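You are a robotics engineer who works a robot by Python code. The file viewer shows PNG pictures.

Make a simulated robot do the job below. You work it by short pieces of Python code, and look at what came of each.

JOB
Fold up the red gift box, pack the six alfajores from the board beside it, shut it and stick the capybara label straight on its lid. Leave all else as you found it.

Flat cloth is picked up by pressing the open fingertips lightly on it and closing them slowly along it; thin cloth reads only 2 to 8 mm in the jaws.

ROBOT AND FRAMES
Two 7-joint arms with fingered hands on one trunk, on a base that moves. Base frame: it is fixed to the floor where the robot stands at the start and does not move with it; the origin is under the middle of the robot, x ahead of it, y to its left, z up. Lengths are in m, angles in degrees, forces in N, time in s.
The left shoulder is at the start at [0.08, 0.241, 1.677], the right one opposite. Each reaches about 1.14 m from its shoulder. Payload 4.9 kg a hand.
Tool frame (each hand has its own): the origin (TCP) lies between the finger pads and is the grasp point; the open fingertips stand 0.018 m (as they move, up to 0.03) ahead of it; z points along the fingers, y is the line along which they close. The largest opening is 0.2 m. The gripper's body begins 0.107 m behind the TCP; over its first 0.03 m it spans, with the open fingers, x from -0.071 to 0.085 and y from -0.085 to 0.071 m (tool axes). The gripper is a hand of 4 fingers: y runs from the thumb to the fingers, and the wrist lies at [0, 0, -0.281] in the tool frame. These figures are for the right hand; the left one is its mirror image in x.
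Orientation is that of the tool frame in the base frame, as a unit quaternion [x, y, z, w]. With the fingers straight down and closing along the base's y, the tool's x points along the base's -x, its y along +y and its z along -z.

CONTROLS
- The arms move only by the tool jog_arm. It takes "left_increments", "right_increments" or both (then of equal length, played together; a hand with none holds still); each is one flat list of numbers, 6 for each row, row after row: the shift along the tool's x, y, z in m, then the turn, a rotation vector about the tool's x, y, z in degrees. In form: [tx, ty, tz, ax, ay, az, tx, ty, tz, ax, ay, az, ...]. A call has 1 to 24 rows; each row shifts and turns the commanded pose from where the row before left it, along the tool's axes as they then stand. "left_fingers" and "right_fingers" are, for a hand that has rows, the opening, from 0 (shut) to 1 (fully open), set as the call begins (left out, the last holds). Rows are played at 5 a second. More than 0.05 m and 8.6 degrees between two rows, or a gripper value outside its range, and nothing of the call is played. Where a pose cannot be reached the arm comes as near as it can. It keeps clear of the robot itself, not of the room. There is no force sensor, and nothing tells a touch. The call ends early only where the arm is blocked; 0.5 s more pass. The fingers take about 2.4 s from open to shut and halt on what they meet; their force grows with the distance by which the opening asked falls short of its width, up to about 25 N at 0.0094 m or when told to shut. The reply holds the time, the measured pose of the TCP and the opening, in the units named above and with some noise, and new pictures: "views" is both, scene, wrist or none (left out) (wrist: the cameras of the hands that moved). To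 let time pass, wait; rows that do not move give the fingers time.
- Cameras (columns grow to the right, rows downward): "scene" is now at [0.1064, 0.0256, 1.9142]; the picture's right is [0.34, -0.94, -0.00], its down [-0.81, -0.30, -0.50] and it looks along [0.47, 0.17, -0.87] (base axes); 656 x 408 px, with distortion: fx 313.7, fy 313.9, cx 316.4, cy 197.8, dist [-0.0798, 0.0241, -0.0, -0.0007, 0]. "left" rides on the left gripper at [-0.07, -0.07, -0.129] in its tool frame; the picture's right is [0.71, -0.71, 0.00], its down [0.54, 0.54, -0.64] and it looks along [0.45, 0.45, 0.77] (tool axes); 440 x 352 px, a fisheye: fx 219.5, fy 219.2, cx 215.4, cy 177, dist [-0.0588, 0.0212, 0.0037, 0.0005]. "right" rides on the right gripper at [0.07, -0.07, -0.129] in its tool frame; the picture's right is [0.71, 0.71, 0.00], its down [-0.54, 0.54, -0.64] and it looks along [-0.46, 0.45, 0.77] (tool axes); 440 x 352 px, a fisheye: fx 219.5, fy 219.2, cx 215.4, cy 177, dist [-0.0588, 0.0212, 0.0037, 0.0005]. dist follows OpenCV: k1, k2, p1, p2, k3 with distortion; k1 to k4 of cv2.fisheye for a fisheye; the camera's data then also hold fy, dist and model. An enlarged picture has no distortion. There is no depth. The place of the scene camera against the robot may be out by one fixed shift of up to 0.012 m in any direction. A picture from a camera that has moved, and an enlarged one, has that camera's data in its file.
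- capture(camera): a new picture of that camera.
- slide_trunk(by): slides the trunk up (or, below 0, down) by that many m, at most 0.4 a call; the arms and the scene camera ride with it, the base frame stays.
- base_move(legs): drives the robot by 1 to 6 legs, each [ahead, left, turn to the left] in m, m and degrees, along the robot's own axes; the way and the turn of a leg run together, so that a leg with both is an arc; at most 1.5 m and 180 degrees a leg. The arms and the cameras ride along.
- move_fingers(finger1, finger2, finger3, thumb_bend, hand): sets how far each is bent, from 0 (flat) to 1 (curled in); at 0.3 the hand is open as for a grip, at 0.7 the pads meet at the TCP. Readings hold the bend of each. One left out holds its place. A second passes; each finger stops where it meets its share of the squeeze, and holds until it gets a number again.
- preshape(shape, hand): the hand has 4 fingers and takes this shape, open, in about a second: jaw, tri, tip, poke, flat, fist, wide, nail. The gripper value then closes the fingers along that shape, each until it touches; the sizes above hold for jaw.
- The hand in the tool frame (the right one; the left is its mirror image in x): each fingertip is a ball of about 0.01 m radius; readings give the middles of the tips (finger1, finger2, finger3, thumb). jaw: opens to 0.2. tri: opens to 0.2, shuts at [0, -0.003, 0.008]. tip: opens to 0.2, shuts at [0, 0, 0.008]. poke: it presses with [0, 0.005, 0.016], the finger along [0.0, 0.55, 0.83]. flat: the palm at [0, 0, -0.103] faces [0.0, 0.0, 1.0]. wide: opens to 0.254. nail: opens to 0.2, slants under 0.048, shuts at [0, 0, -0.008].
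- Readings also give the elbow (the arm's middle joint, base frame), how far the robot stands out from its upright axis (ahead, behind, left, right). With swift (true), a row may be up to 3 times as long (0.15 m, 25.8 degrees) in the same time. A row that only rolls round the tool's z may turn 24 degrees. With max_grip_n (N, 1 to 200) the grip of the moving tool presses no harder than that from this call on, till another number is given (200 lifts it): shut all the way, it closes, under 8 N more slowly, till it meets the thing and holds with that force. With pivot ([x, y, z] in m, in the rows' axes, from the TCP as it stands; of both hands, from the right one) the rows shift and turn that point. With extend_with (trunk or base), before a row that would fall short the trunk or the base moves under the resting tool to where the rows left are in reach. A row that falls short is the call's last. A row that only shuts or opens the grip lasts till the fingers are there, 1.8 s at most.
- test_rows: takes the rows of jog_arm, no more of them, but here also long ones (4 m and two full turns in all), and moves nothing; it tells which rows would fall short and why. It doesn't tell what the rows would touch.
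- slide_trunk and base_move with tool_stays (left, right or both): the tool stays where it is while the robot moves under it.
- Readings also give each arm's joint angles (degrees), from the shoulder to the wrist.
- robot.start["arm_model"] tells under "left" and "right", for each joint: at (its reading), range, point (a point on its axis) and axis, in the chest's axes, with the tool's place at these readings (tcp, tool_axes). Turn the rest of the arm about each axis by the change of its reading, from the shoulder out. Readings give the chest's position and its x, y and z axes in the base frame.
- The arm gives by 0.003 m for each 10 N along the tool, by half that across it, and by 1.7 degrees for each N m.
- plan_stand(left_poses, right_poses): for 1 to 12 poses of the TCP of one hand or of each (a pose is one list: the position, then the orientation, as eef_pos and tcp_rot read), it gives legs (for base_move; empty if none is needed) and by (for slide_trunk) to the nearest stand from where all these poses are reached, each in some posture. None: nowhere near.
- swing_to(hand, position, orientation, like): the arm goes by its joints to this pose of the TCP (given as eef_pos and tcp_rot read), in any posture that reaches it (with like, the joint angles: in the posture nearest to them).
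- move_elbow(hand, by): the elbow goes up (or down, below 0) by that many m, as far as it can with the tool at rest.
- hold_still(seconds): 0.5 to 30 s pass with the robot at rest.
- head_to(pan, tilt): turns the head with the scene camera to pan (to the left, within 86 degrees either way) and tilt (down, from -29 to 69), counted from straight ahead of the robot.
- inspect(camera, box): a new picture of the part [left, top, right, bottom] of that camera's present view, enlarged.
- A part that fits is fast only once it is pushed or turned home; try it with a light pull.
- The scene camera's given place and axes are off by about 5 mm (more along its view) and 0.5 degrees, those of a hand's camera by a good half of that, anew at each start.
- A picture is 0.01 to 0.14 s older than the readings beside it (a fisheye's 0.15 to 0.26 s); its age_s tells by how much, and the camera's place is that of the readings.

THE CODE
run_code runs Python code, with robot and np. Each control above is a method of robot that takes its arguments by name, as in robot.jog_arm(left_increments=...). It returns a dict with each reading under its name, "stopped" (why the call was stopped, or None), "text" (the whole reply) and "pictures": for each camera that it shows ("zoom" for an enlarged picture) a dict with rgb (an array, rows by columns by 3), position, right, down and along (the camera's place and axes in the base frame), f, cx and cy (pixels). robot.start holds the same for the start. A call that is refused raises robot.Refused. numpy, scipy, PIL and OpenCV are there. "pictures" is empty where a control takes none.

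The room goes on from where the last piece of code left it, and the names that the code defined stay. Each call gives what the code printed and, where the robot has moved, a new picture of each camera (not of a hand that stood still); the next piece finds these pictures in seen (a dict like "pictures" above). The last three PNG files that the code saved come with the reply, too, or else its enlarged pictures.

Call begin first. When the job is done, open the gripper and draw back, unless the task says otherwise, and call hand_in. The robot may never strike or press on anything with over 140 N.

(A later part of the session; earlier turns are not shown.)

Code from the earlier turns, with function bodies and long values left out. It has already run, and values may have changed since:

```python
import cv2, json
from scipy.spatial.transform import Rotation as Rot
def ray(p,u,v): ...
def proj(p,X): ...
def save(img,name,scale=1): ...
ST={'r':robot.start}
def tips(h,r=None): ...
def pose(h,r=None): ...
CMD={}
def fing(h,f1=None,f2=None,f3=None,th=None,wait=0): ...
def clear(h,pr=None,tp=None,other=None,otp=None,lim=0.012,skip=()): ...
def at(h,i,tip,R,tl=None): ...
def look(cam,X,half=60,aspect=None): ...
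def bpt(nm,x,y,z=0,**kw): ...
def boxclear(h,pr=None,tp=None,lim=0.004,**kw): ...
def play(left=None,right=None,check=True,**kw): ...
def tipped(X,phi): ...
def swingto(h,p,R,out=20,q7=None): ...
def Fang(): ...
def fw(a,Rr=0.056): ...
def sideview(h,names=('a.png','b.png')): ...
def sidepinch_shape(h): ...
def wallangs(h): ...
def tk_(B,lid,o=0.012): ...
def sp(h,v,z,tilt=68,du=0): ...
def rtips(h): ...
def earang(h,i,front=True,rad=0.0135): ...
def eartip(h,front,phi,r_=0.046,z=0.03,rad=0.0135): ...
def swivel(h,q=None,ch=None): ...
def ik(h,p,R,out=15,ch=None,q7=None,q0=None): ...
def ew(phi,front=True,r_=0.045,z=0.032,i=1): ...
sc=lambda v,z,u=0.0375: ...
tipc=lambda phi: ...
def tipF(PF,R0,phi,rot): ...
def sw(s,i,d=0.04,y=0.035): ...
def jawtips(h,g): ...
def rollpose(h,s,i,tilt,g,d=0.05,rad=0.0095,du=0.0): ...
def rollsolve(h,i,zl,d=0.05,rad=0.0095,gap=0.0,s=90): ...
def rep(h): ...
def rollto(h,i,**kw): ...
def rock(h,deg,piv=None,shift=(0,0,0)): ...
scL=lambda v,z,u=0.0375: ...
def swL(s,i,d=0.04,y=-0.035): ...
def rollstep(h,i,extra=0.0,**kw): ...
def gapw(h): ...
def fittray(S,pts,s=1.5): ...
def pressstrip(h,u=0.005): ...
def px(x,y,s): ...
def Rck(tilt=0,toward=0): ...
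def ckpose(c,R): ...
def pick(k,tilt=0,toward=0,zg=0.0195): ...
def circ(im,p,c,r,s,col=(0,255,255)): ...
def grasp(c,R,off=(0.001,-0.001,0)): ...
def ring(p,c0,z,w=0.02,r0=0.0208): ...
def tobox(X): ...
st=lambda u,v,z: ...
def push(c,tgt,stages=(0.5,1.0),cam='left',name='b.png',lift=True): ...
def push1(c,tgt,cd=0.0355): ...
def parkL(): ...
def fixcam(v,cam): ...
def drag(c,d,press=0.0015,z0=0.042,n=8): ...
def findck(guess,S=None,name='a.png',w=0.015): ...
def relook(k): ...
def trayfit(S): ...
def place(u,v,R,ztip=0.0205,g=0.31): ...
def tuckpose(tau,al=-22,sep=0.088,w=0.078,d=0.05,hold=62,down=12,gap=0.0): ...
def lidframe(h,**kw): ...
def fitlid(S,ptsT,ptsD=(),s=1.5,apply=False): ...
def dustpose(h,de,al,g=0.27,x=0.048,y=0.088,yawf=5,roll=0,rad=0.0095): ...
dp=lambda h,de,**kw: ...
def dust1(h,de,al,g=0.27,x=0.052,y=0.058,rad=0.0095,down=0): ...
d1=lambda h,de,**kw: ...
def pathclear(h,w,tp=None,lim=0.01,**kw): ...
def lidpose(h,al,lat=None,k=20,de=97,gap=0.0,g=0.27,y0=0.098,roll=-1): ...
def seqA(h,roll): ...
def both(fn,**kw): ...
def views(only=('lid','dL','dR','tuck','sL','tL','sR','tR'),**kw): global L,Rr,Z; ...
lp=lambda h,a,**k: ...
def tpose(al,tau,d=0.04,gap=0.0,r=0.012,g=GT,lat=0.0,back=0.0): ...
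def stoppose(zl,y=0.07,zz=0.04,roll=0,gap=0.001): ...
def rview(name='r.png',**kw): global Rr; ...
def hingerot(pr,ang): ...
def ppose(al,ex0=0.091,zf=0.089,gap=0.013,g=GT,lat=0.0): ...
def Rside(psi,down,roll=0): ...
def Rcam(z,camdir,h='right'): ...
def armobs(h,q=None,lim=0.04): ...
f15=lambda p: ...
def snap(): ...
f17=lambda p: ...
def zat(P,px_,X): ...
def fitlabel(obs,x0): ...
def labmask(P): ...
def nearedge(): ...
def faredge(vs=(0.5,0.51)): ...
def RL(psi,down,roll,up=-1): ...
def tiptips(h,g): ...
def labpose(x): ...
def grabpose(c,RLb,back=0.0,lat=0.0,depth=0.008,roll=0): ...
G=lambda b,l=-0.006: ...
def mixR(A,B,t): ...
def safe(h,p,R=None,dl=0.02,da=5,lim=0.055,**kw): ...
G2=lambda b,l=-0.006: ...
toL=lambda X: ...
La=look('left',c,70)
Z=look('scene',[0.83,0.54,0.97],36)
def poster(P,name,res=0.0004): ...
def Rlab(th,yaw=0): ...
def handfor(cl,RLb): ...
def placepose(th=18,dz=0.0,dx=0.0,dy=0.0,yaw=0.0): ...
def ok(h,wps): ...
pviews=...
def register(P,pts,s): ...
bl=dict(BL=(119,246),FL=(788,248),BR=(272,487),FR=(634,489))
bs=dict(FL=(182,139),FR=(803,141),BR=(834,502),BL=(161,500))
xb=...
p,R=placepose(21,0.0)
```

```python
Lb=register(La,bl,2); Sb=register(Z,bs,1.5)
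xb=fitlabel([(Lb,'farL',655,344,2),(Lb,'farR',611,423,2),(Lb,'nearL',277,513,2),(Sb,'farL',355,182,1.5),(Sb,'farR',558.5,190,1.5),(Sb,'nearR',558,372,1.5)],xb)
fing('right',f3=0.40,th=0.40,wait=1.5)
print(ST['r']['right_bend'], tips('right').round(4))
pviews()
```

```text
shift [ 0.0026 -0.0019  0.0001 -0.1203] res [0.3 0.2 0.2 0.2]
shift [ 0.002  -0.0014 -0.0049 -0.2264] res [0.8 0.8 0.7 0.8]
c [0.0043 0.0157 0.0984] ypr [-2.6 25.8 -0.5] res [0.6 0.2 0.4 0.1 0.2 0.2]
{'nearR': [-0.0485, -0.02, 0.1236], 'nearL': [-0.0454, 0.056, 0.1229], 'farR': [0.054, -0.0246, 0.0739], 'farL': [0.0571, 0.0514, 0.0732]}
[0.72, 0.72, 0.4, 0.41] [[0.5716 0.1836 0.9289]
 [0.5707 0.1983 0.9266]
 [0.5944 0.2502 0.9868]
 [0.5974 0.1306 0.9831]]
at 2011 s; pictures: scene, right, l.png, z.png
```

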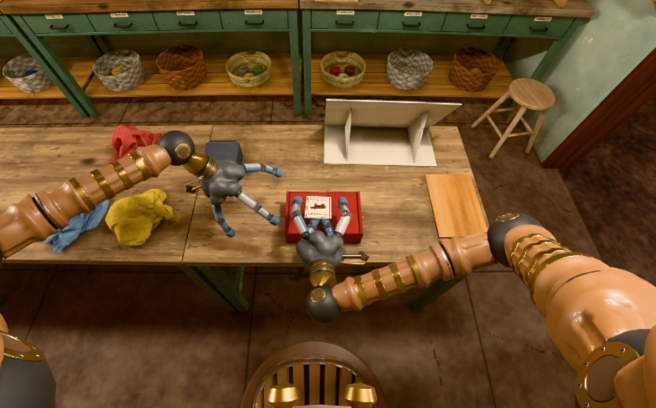

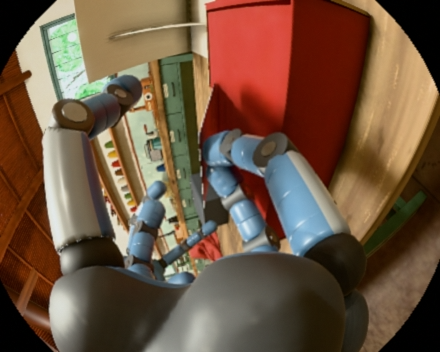

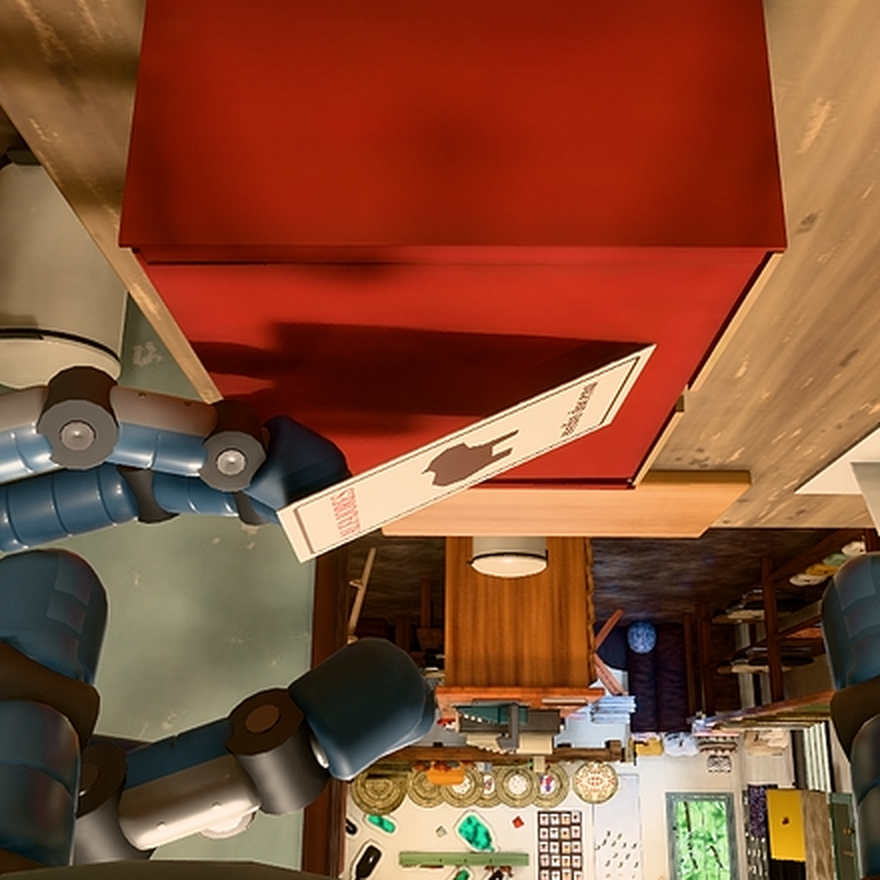

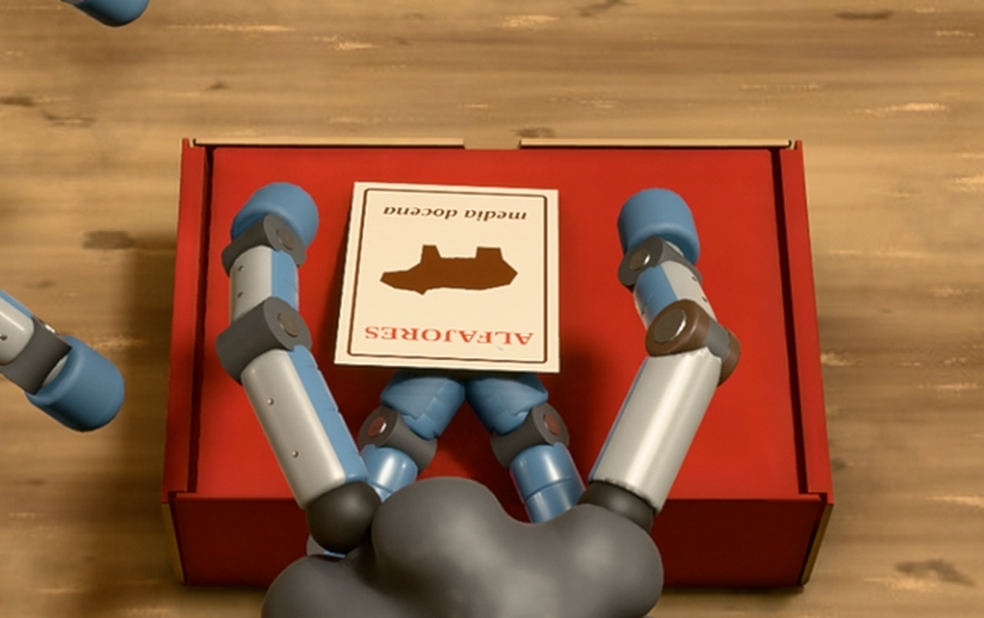

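```python
p0=pose('right')[0]
play(right=[(CMD['right'][0]+[0,-0.0015*i,0],None) for i in (1,2,3)],check=False)
print(pose('right')[0]-p0, tips('right').round(4))
pviews()
```

```text
right at [0.5689 0.1875 0.9318] err [ 0.0024  0.0008 -0.0002] 0.3 deg
[ 0.0008 -0.0042  0.0001] [[0.5724 0.1794 0.929 ]
 [0.5715 0.194  0.9267]
 [0.5952 0.2459 0.9869]
 [0.598  0.1263 0.9832]]
at 2012 s; pictures: scene, right, l.png, z.png
```

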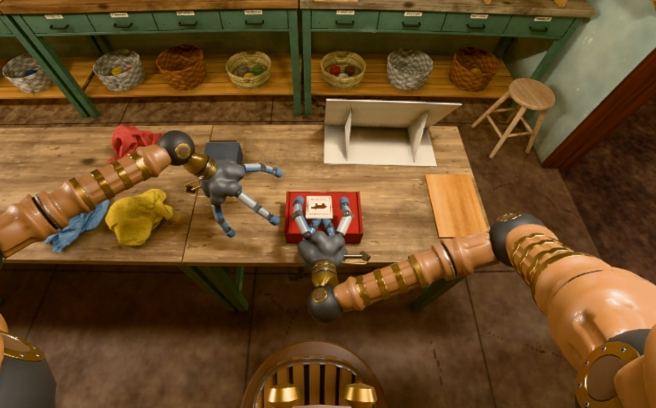

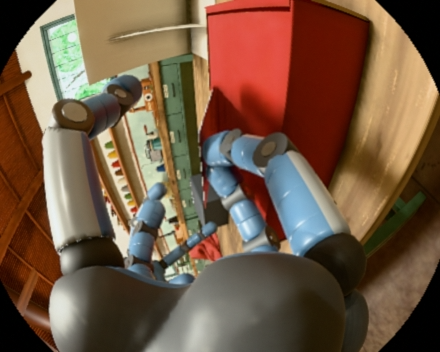

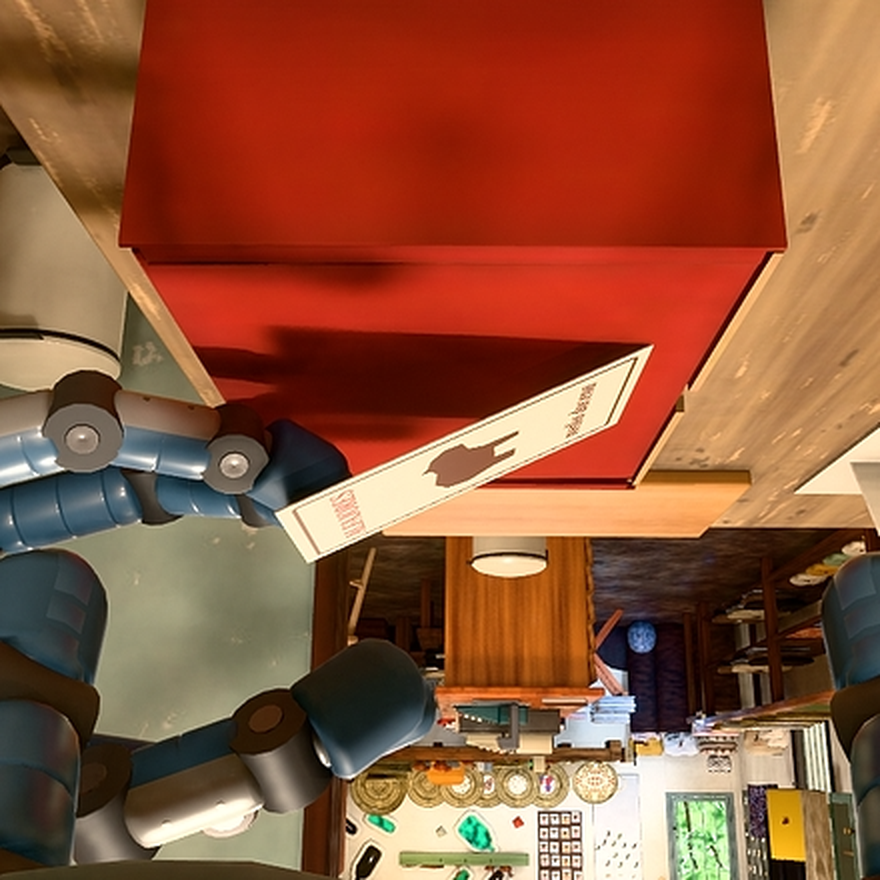

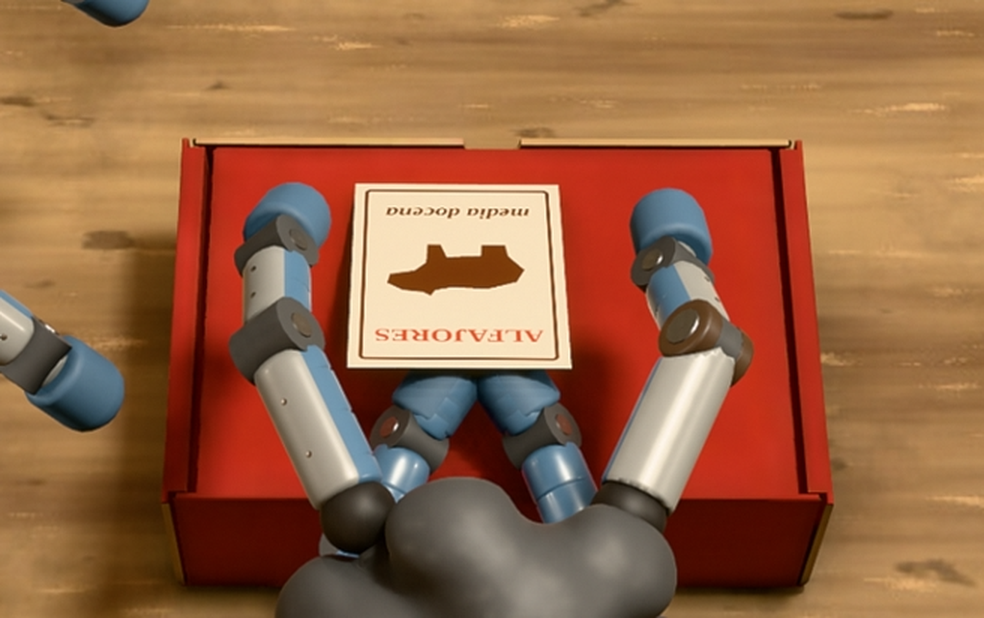

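```python
Lb=register(La,bl,2); Sb=register(Z,bs,1.5)
xb=fitlabel([(Lb,'farL',653,344,2),(Lb,'farR',617,423,2),(Lb,'nearL',275,513,2),(Lb,'nearR',308,562,2),(Sb,'farL',355,184,1.5),(Sb,'farR',559,185,1.5),(Sb,'nearR',572,369,1.5),(Sb,'nearL',347,367,1.5)],xb)
c_,R_=labpose(xb); Fe=bpt('base',*(c_+R_.apply([0.057,0,0]))); Ee=bpt('base',*(c_+R_.apply([-0.057,0,0]))); print(Fe,Ee)
H0=(CMD['right'][0].copy(),CMD['right'][1]); off0=pose('right')[0]-H0[0]
def lay(pitch,lab,back=0.0,dv=0.0,dz=0.0):
    """hand pitched to `pitch` about the label's near edge; label lowered to angle `lab` about its far edge"""
    a0=R_.as_euler('ZYX',degrees=True)[1]
    E=Fe+Rot.from_euler('y',lab-a0,degrees=True).apply(Ee-Fe)
    Q=Rot.from_euler('y',pitch-21,degrees=True)
    return (E+Q.apply(H0[0]+off0-Ee)-off0+[-back,dv,dz],Q*H0[1])
w=[lay(21+3*i,25.8-1.2*i) for i in range(1,5)]
for x in w: print(x[0].round(4),boxclear('right',x,lim=0.02),clear('right',x,skip=('box',)))
if ok('right',w): play(right=w,check=False)
print(pose('right')[0]-CMD['right'][0]-off0, tips('right').round(4),armobs('right',lim=0.1))
pviews()
```

```text
shift [ 0.0026 -0.0019  0.     -0.121 ] res [0.3 0.2 0.2 0.2]
shift [ 0.002  -0.0013 -0.0049 -0.2264] res [0.8 0.8 0.7 0.8]
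c [0.0049 0.0133 0.0976] ypr [-0.2 25.2 -0.1] res [0.5 0.3 0.4 0.4 0.2 0.2 0.1 0.2]
{'nearR': [-0.0468, -0.0246, 0.122], 'nearL': [-0.0466, 0.0514, 0.1218], 'farR': [0.0564, -0.0249, 0.0734], 'farL': [0.0566, 0.0511, 0.0733]}
[0.6709 0.1907 0.8944] [0.5678 0.1908 0.9429]
[0.5654 0.1867 0.9308] {'B:f1': 0.015, 'B:f2': 0.015, 'lid:f1': 0.015, 'lid:f2': 0.015, 'lid:f1T': 0.018, 'lid:f2T': 0.018} {}
[0.5639 0.1867 0.9286] {'B:f1': 0.014, 'B:f2': 0.014, 'lid:f1': 0.014, 'lid:f2': 0.014, 'lid:f1T': 0.016, 'lid:f2T': 0.016} {}
[0.5623 0.1867 0.9264] {'B:f1': 0.013, 'B:f2': 0.013, 'B:f1T': 0.02, 'B:f2T': 0.02, 'lid:f1': 0.013, 'lid:f2': 0.013, 'lid:f1T': 0.014, 'lid:f2T': 0.014} {}
[0.5609 0.1867 0.9243] {'B:f1': 0.012, 'B:f2': 0.012, 'B:f1T': 0.017, 'B:f2T': 0.017, 'lid:f1': 0.012, 'lid:f2': 0.012, 'lid:f1T': 0.012, 'lid:f2T': 0.012} {}
right at [0.5622 0.1873 0.9241] err [ 0.0013  0.0006 -0.0002] 0.1 deg
[-0.0011 -0.0001 -0.    ] [[0.565  0.1793 0.9206]
 [0.5636 0.1939 0.9186]
 [0.6002 0.246  0.9727]
 [0.6011 0.126  0.9684]] {}
at 2014 s; pictures: scene, right, l.png, z.png
```

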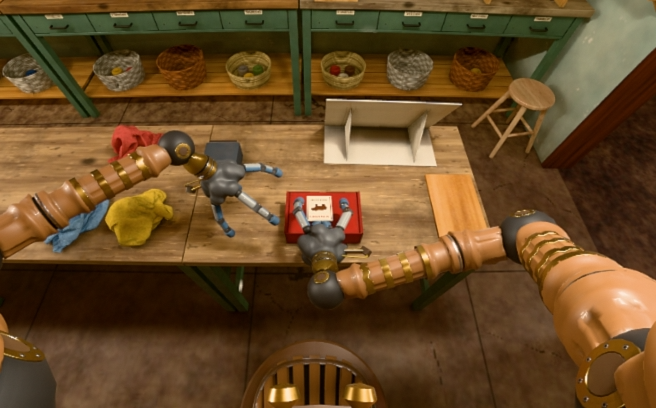

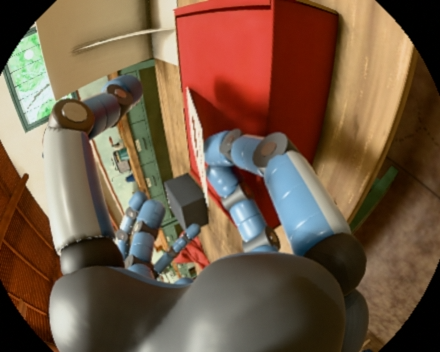

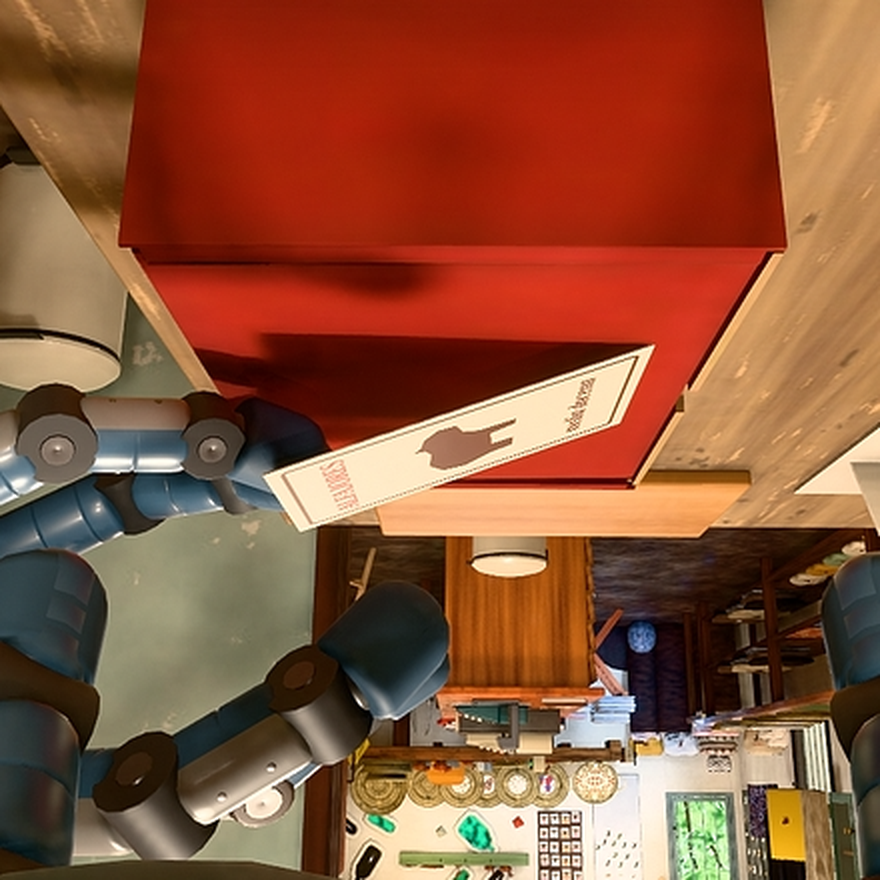

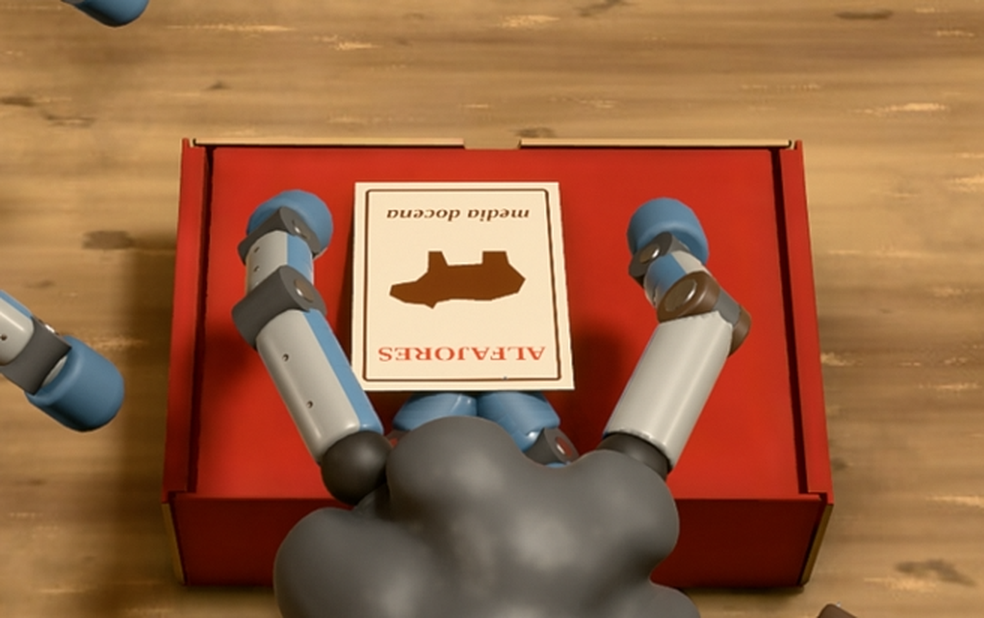

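```python
w=[lay(33+2*i,21-1.15*i,back=-0.0005*i,dv=0.0003*i) for i in range(1,5)]
for x in w: print(x[0].round(4),boxclear('right',x,lim=0.012),clear('right',x,skip=('box',)))
if ok('right',w): play(right=w,check=False)
print(pose('right')[0]-CMD['right'][0]-off0, tips('right').round(4),armobs('right',lim=0.1))
pviews()
```

```text
[0.5602 0.187  0.9222] {'B:f1': 0.011, 'B:f2': 0.011, 'lid:f1': 0.01, 'lid:f2': 0.011, 'lid:f1T': 0.011, 'lid:f2T': 0.01} {}
[0.5596 0.1873 0.9201] {'B:f1': 0.009, 'B:f2': 0.009, 'lid:f1': 0.009, 'lid:f2': 0.009, 'lid:f1T': 0.008, 'lid:f2T': 0.008} {}
[0.559  0.1876 0.918 ] {'B:f1': 0.007, 'B:f2': 0.008, 'B:f1T': 0.011, 'B:f2T': 0.011, 'lid:f1': 0.007, 'lid:f2': 0.007, 'lid:f1T': 0.006, 'lid:f2T': 0.006} {}
[0.5584 0.1879 0.9159] {'B:f1': 0.006, 'B:f2': 0.006, 'B:f1T': 0.009, 'B:f2T': 0.009, 'lid:f1': 0.005, 'lid:f2': 0.005, 'lid:f1T': 0.004, 'lid:f2T': 0.004} {}
right at [0.5599 0.1876 0.916 ] err [ 0.0015 -0.0003  0.0001] 0.4 deg
[-0.0009 -0.001   0.0003] [[0.5622 0.1796 0.9121]
 [0.5606 0.1942 0.9104]
 [0.6043 0.246  0.9592]
 [0.6044 0.1261 0.9544]] {}
at 2015 s; pictures: scene, right, l.png, z.png
```

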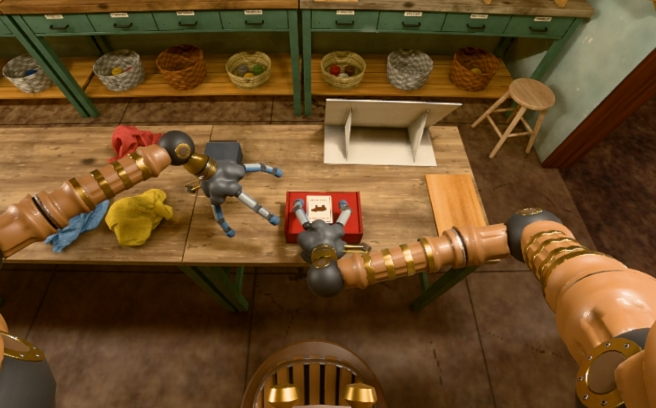

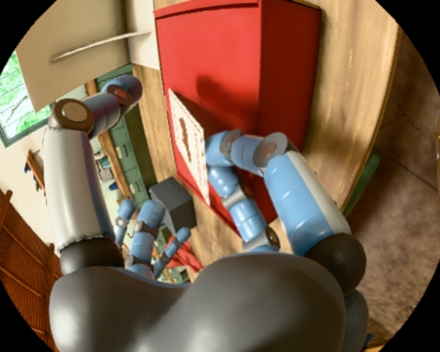

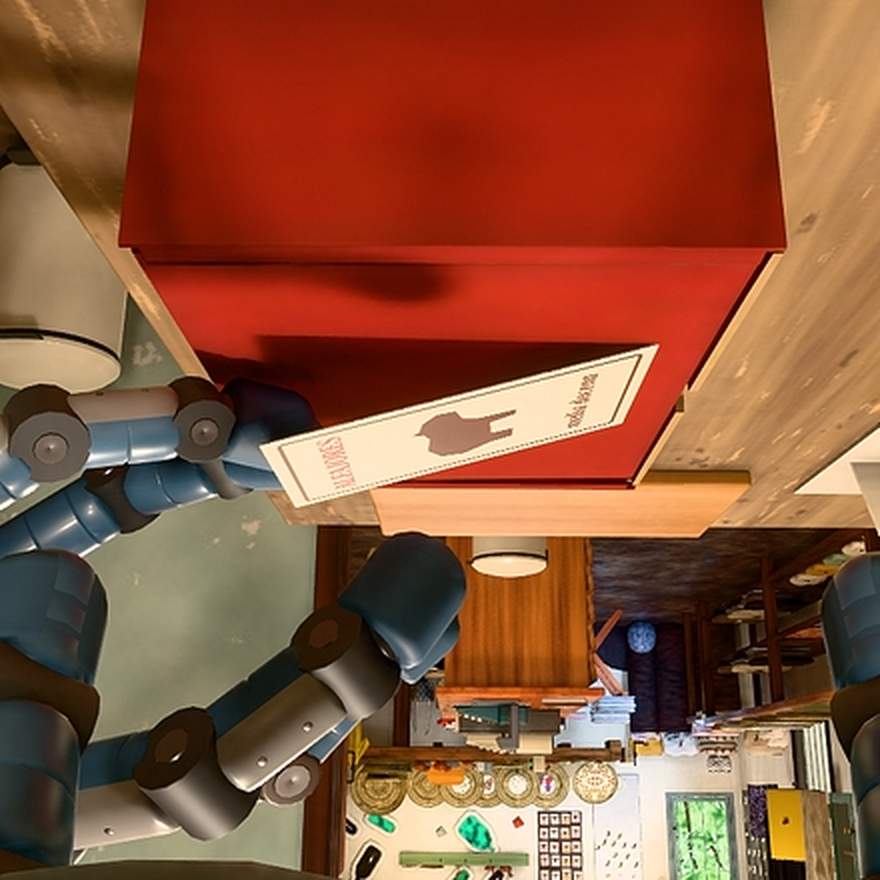

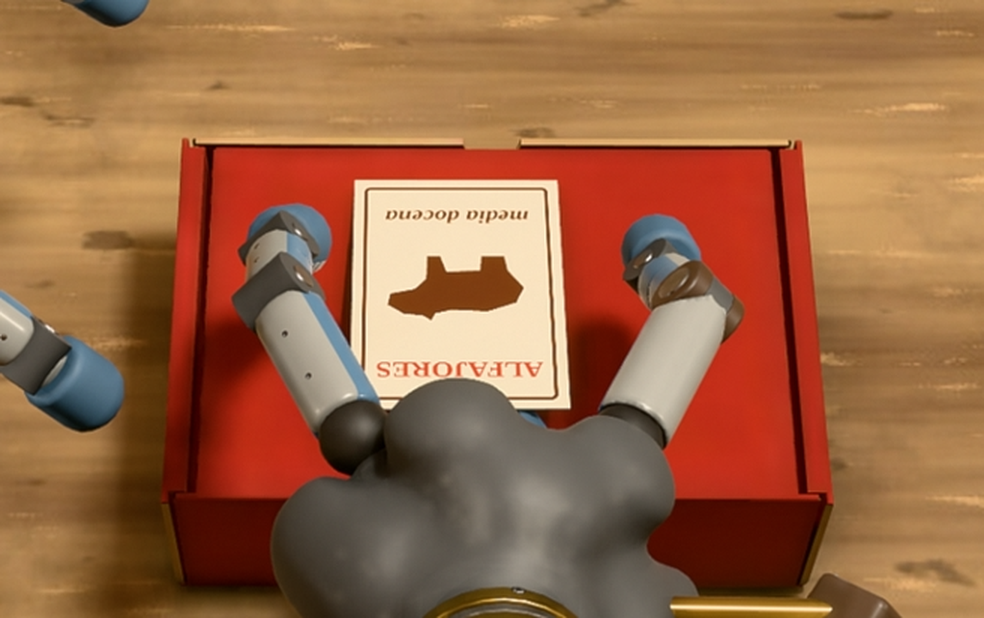

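```python
w=[lay(41+0.5*i,16.4,back=-0.002+0.001*i,dv=0.0012,dz=-0.0003*i) for i in range(1,6)]
print(boxclear('right',w[-1],lim=0.012))
if ok('right',w): play(right=w,check=False)
print(pose('right')[0]-CMD['right'][0]-off0, tips('right').round(4),armobs('right',lim=0.1))
pviews()
```

```text
{'B:f1': 0.004, 'B:f2': 0.005, 'B:f1T': 0.005, 'B:f2T': 0.005, 'lid:f1': 0.004, 'lid:f2': 0.005, 'lid:f1T': 0.003, 'lid:f2T': 0.003}
right at [0.5543 0.187  0.9141] err [ 0.0013 -0.001  -0.0004] 0.4 deg
[-0.0011 -0.0017 -0.0002] [[0.5563 0.1789 0.9102]
 [0.5547 0.1935 0.9084]
 [0.6009 0.2455 0.9546]
 [0.6005 0.1256 0.9506]] {}
at 2016 s; pictures: scene, right, l.png, z.png
```

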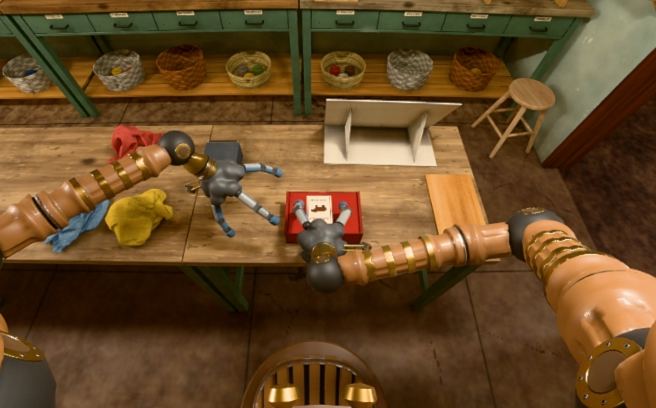

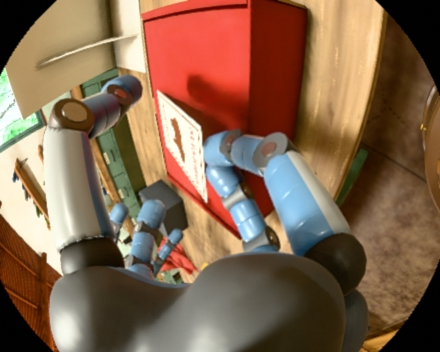

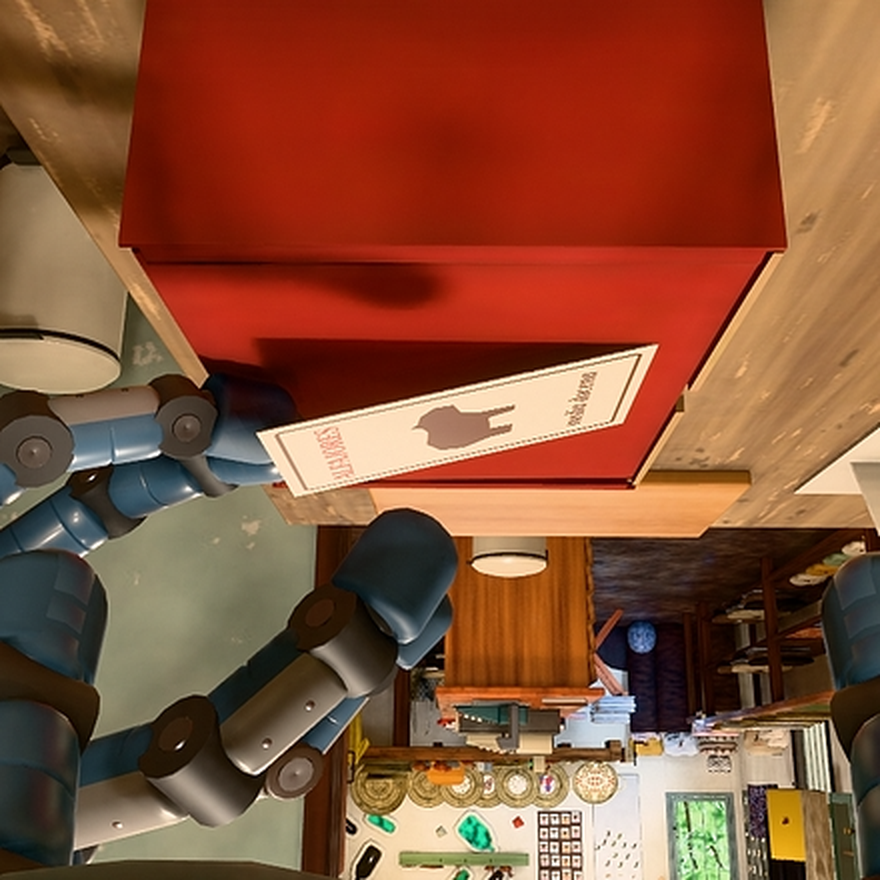

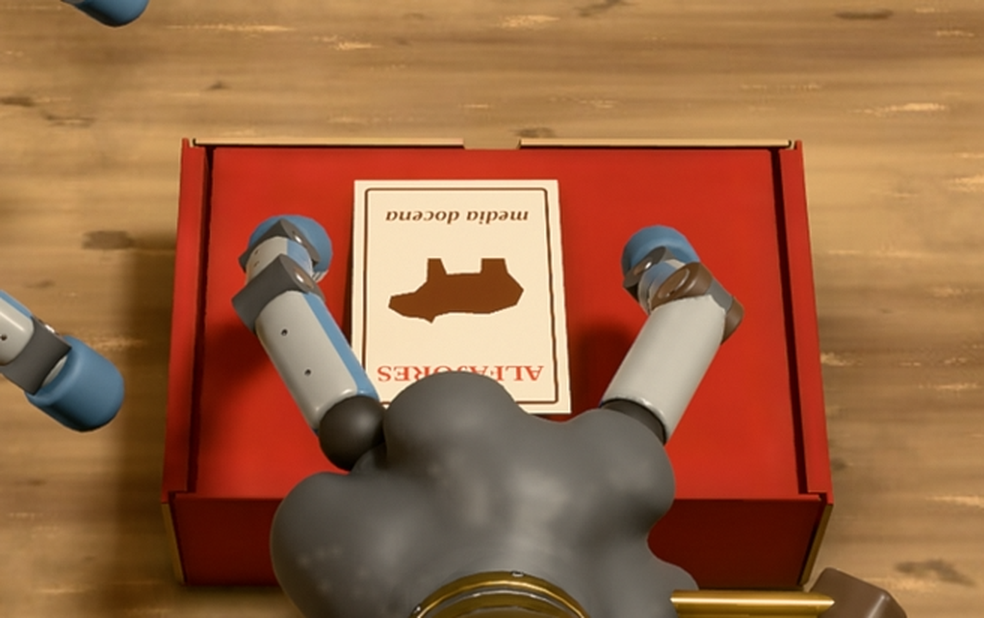

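```python
w=[lay(43.5,16.4,back=0.003+0.001*i,dv=0.0012+0.00015*i,dz=-0.0015) for i in range(1,7)]
print(boxclear('right',w[-1],lim=0.012))
if ok('right',w): play(right=w,check=False)
print(pose('right')[0]-CMD['right'][0]-off0, tips('right').round(4),armobs('right',lim=0.1))
pviews()
```

```text
{'B:f1': 0.005, 'B:f2': 0.005, 'B:f1T': 0.004, 'B:f2T': 0.004, 'lid:f1': 0.005, 'lid:f2': 0.005, 'lid:f1T': 0.003, 'lid:f2T': 0.003}
right at [0.5483 0.1886 0.9144] err [ 0.0013 -0.0002 -0.0001] 0.3 deg
[-0.0011 -0.0009  0.0001] [[0.5504 0.1806 0.9105]
 [0.5487 0.1952 0.9087]
 [0.5947 0.2473 0.9549]
 [0.5948 0.1274 0.9508]] {}
at 2017 s; pictures: scene, right, l.png, z.png
```

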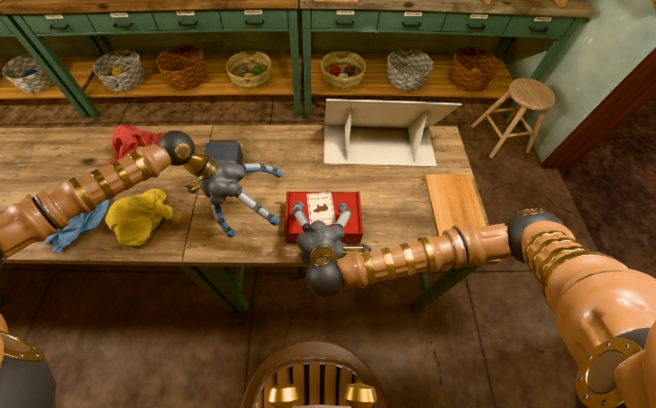

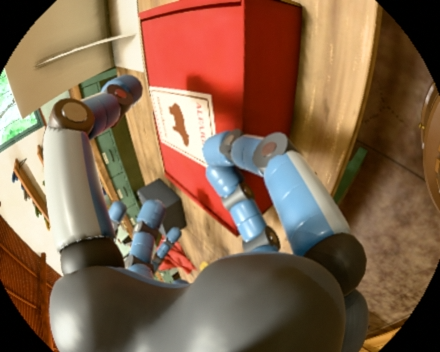

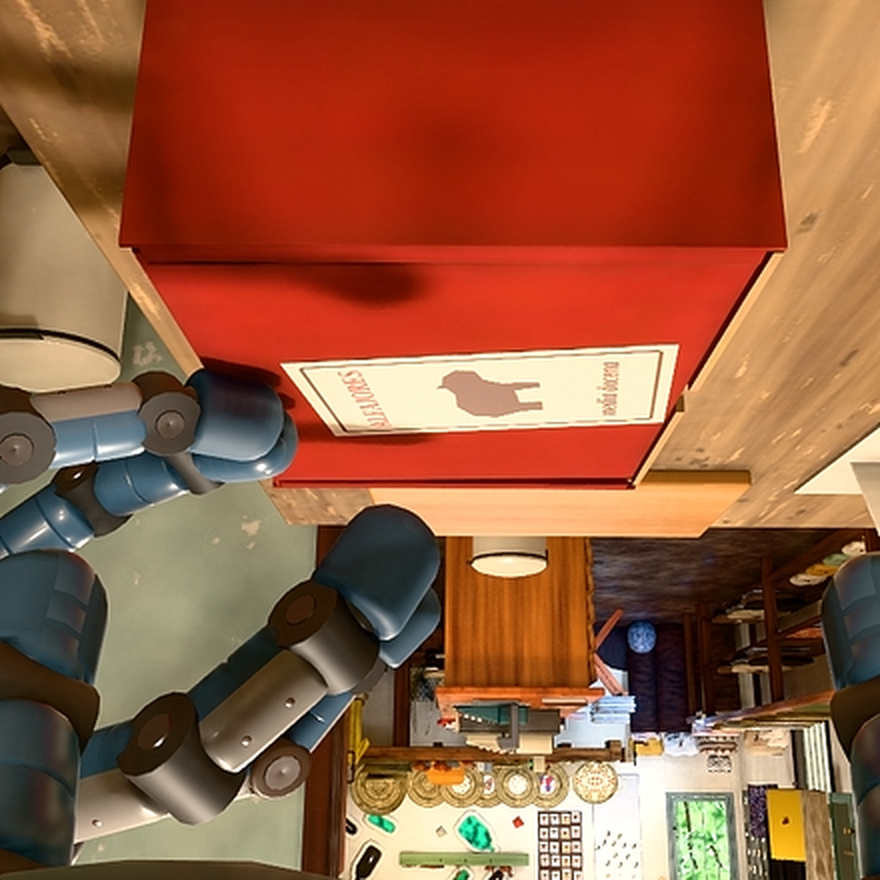

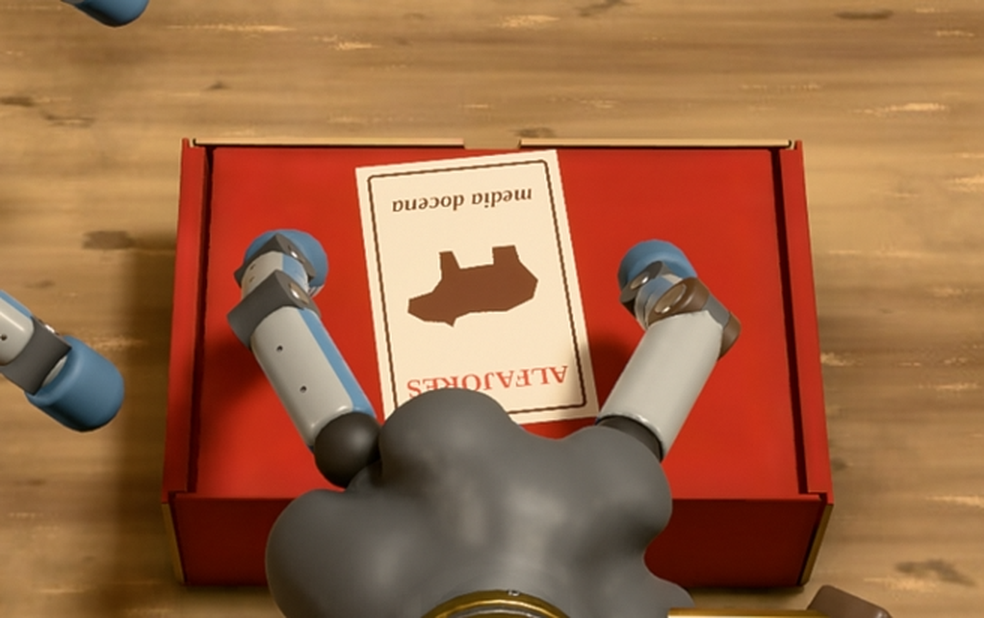

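```python
p,R=CMD['right']
w=[(p+[-0.015,0,0.012],R),(p+[-0.05,0,0.04],R)]
if ok('right',w): play(right=w,check=False)
print(armobs('right',lim=0.1))
pviews()
```

```text
right at [0.4974 0.189  0.9526] err [ 0.0005  0.0001 -0.0019] 0.3 deg
{}
at 2019 s; pictures: scene, right, l.png, z.png
```

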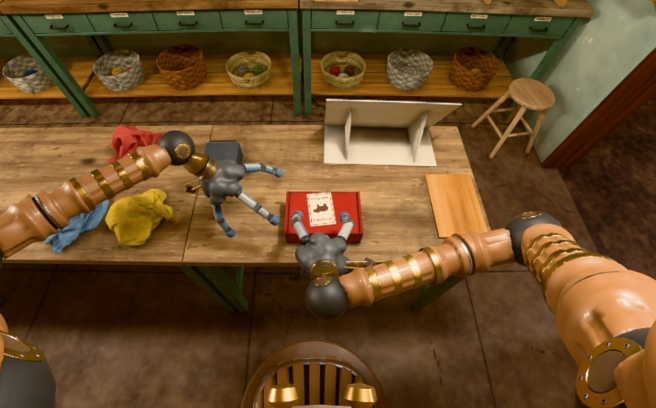

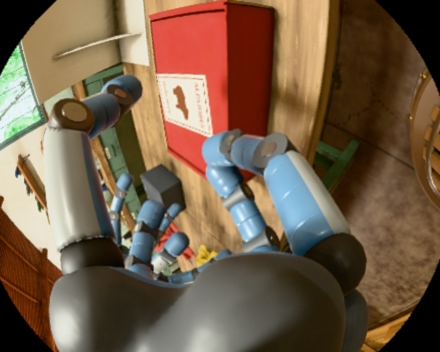

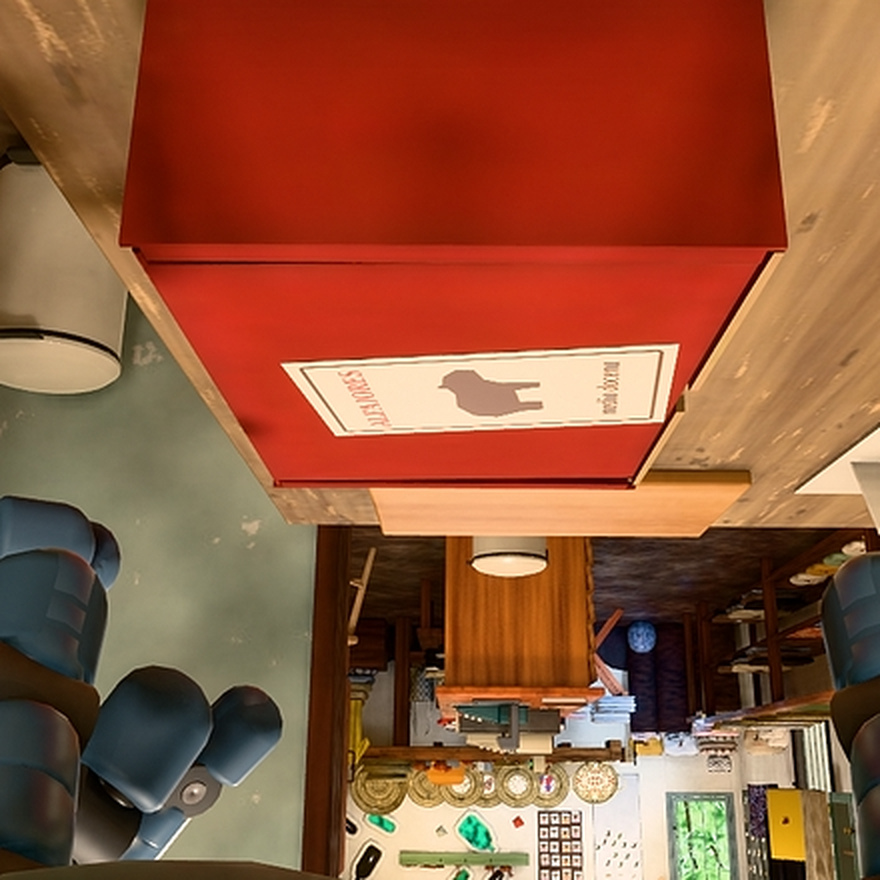

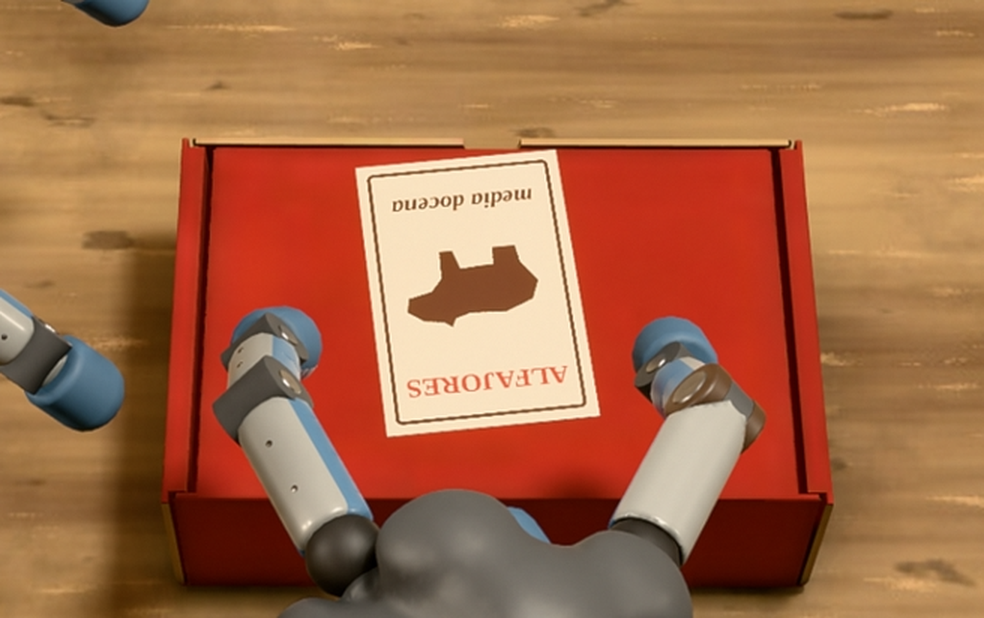

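```python
Lb=register(La,bl,2); Sb=register(Z,bs,1.5)
xb=fitlabel([(Lb,'farL',679,344,2),(Lb,'farR',664,424,2),(Lb,'nearL',279,363,2),(Lb,'nearR',335,436,2),(Sb,'farL',355,167,1.5),(Sb,'farR',556,149,1.5),(Sb,'nearR',600,416,1.5),(Sb,'nearL',386,437,1.5)],xb)
A=look('left',bpt('base',0.062,0.03,0.074),22); save(A['rgb'],'a.png',2)
B=look('left',bpt('base',-0.045,0.03,0.074),22); save(B['rgb'],'b.png',2)
```

```text
shift [ 0.0024 -0.0019  0.0001 -0.1213] res [0.3 0.2 0.2 0.2]
shift [ 0.002  -0.0013 -0.0049 -0.2238] res [0.8 0.8 0.7 0.8]
c [0.0112 0.0074 0.0746] ypr [ 6.6  0.7 -0.3] res [0.3 0.2 0.2 0.2 0.  0.3 0.1 0.2]
{'nearR': [-0.0411, -0.0369, 0.0756], 'nearL': [-0.0498, 0.0386, 0.0752], 'farR': [0.0722, -0.0238, 0.0741], 'farL': [0.0634, 0.0517, 0.0737]}
at 2019 s; pictures: a.png, b.png
```

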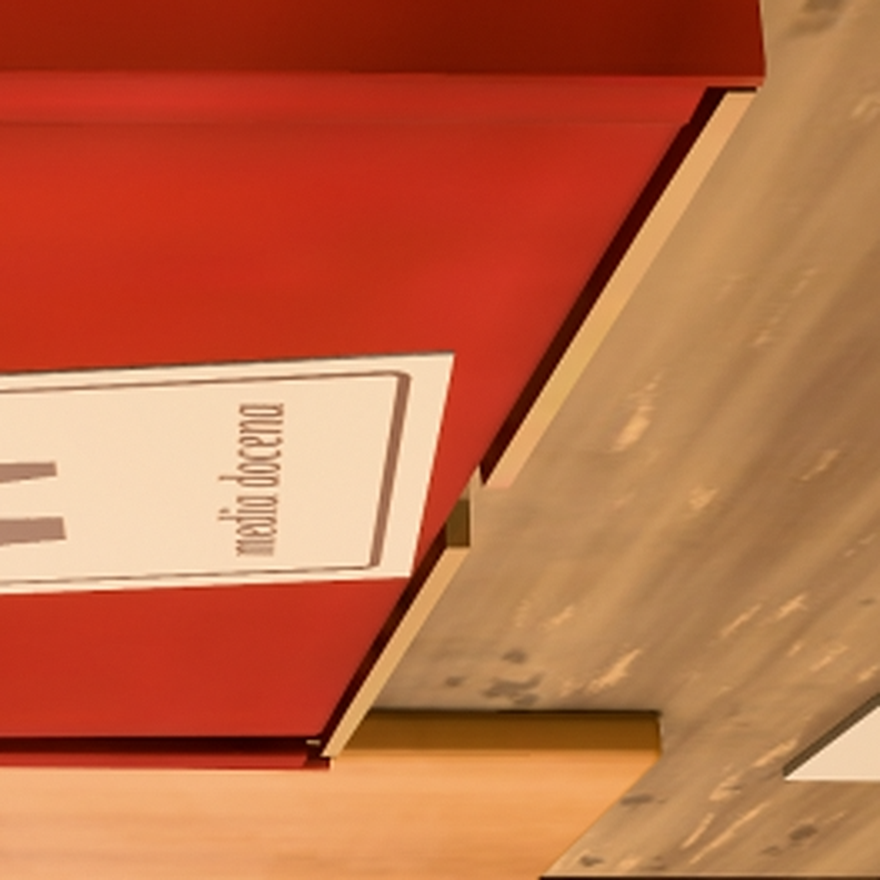

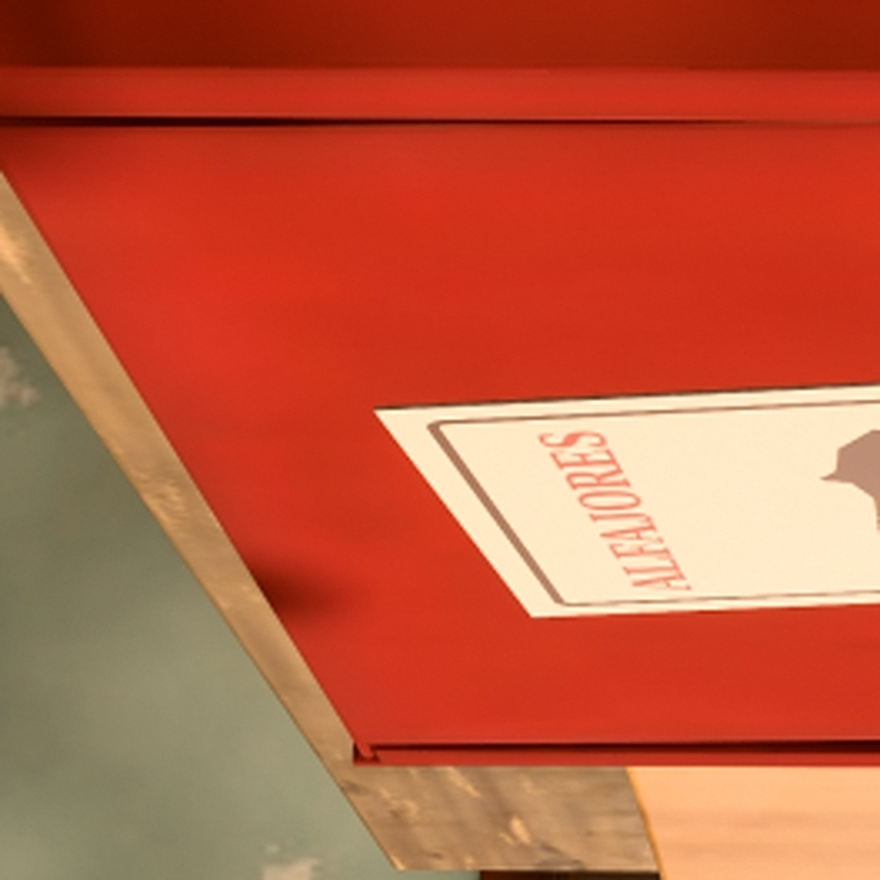

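```python
def labrect(Pb,thr=150):
    """label outline in a box-registered picture, put on the lid's plane"""
    im=cv2.resize(np.ascontiguousarray(Pb['rgb']),None,fx=2,fy=2,interpolation=cv2.INTER_CUBIC)
    m=((im[...,1]>thr)&(im[...,0]>215)&(im[...,2]>95)).astype(np.uint8)
    ring=np.array([[-0.07,-0.09,0.076],[0.0725,-0.09,0.0735],[0.0725,0.09,0.0735],[-0.07,0.09,0.076]])
    k=np.zeros_like(m); cv2.fillPoly(k,[np.round((proj(Pb,ring)+.5)*2-.5).astype(np.int32)],1); m&=k
    cs=cv2.findContours(m,cv2.RETR_EXTERNAL,cv2.CHAIN_APPROX_NONE)[0]; c=max(cs,key=cv2.contourArea)[:,0].astype(float)
    Q=[]
    for a,b in c[::2]:
        o,d=ray(Pb,(a+.5)/2-.5,(b+.5)/2-.5); n=np.array([0.012,0,1]); t=(0.0747-o@n)/(d@n); Q.append((o+t*d)[:2])
    (cx,cy),(w,h),an=cv2.minAreaRect((np.array(Q)*1000).astype(np.float32))
    if w<h: w,h,an=h,w,an+90
    an=(an+90)%180-90
    return np.round([cx,cy,w,h,an],2)
print(labrect(Lb),labrect(Sb))
R55=Rot.from_euler('y',55-21,degrees=True)*H0[1]
def tipat(x,y,dz,R=None): 
    return at('right',1,bpt('base',x,y,0.0745-0.012*x+0.010+dz),R55 if R is None else R)
w=[tipat(-0.06,-0.05,0.035),tipat(-0.029,-0.05,0.02),tipat(-0.029,-0.05,0.004)]
for x in w: print(boxclear('right',x,lim=0.02),clear('right',x,skip=('box',)))
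if ok('right',w):
    safe('right',*w[0]); play(right=w[1:],check=False)
print(tips('right').round(4),armobs('right',lim=0.1))
pviews()
```

```text
[ 11.05   7.71 114.12  77.06   7.28] [ 11.15   7.58 113.21  75.86   6.62]
{} {}
{} {}
{'lid:f1': 0.008, 'lid:f2': 0.008, 'lid:f1T': 0.004, 'lid:f2T': 0.004} {}
right err [0.0008 0.0022 0.0012] q [47.2, 59.4, -128.8, 126.1, 5.9, -84.4, -36.1] elbow [ 0.382 -0.29   1.261] {}
right at [0.5884 0.1228 0.9152] err [ 0.0021  0.002  -0.0003] 0.4 deg
[[0.5897 0.1148 0.9109]
 [0.5877 0.1294 0.9095]
 [0.6419 0.1813 0.9461]
 [0.6408 0.0614 0.942 ]] {}
at 2024 s; pictures: scene, right, l.png, z.png
```

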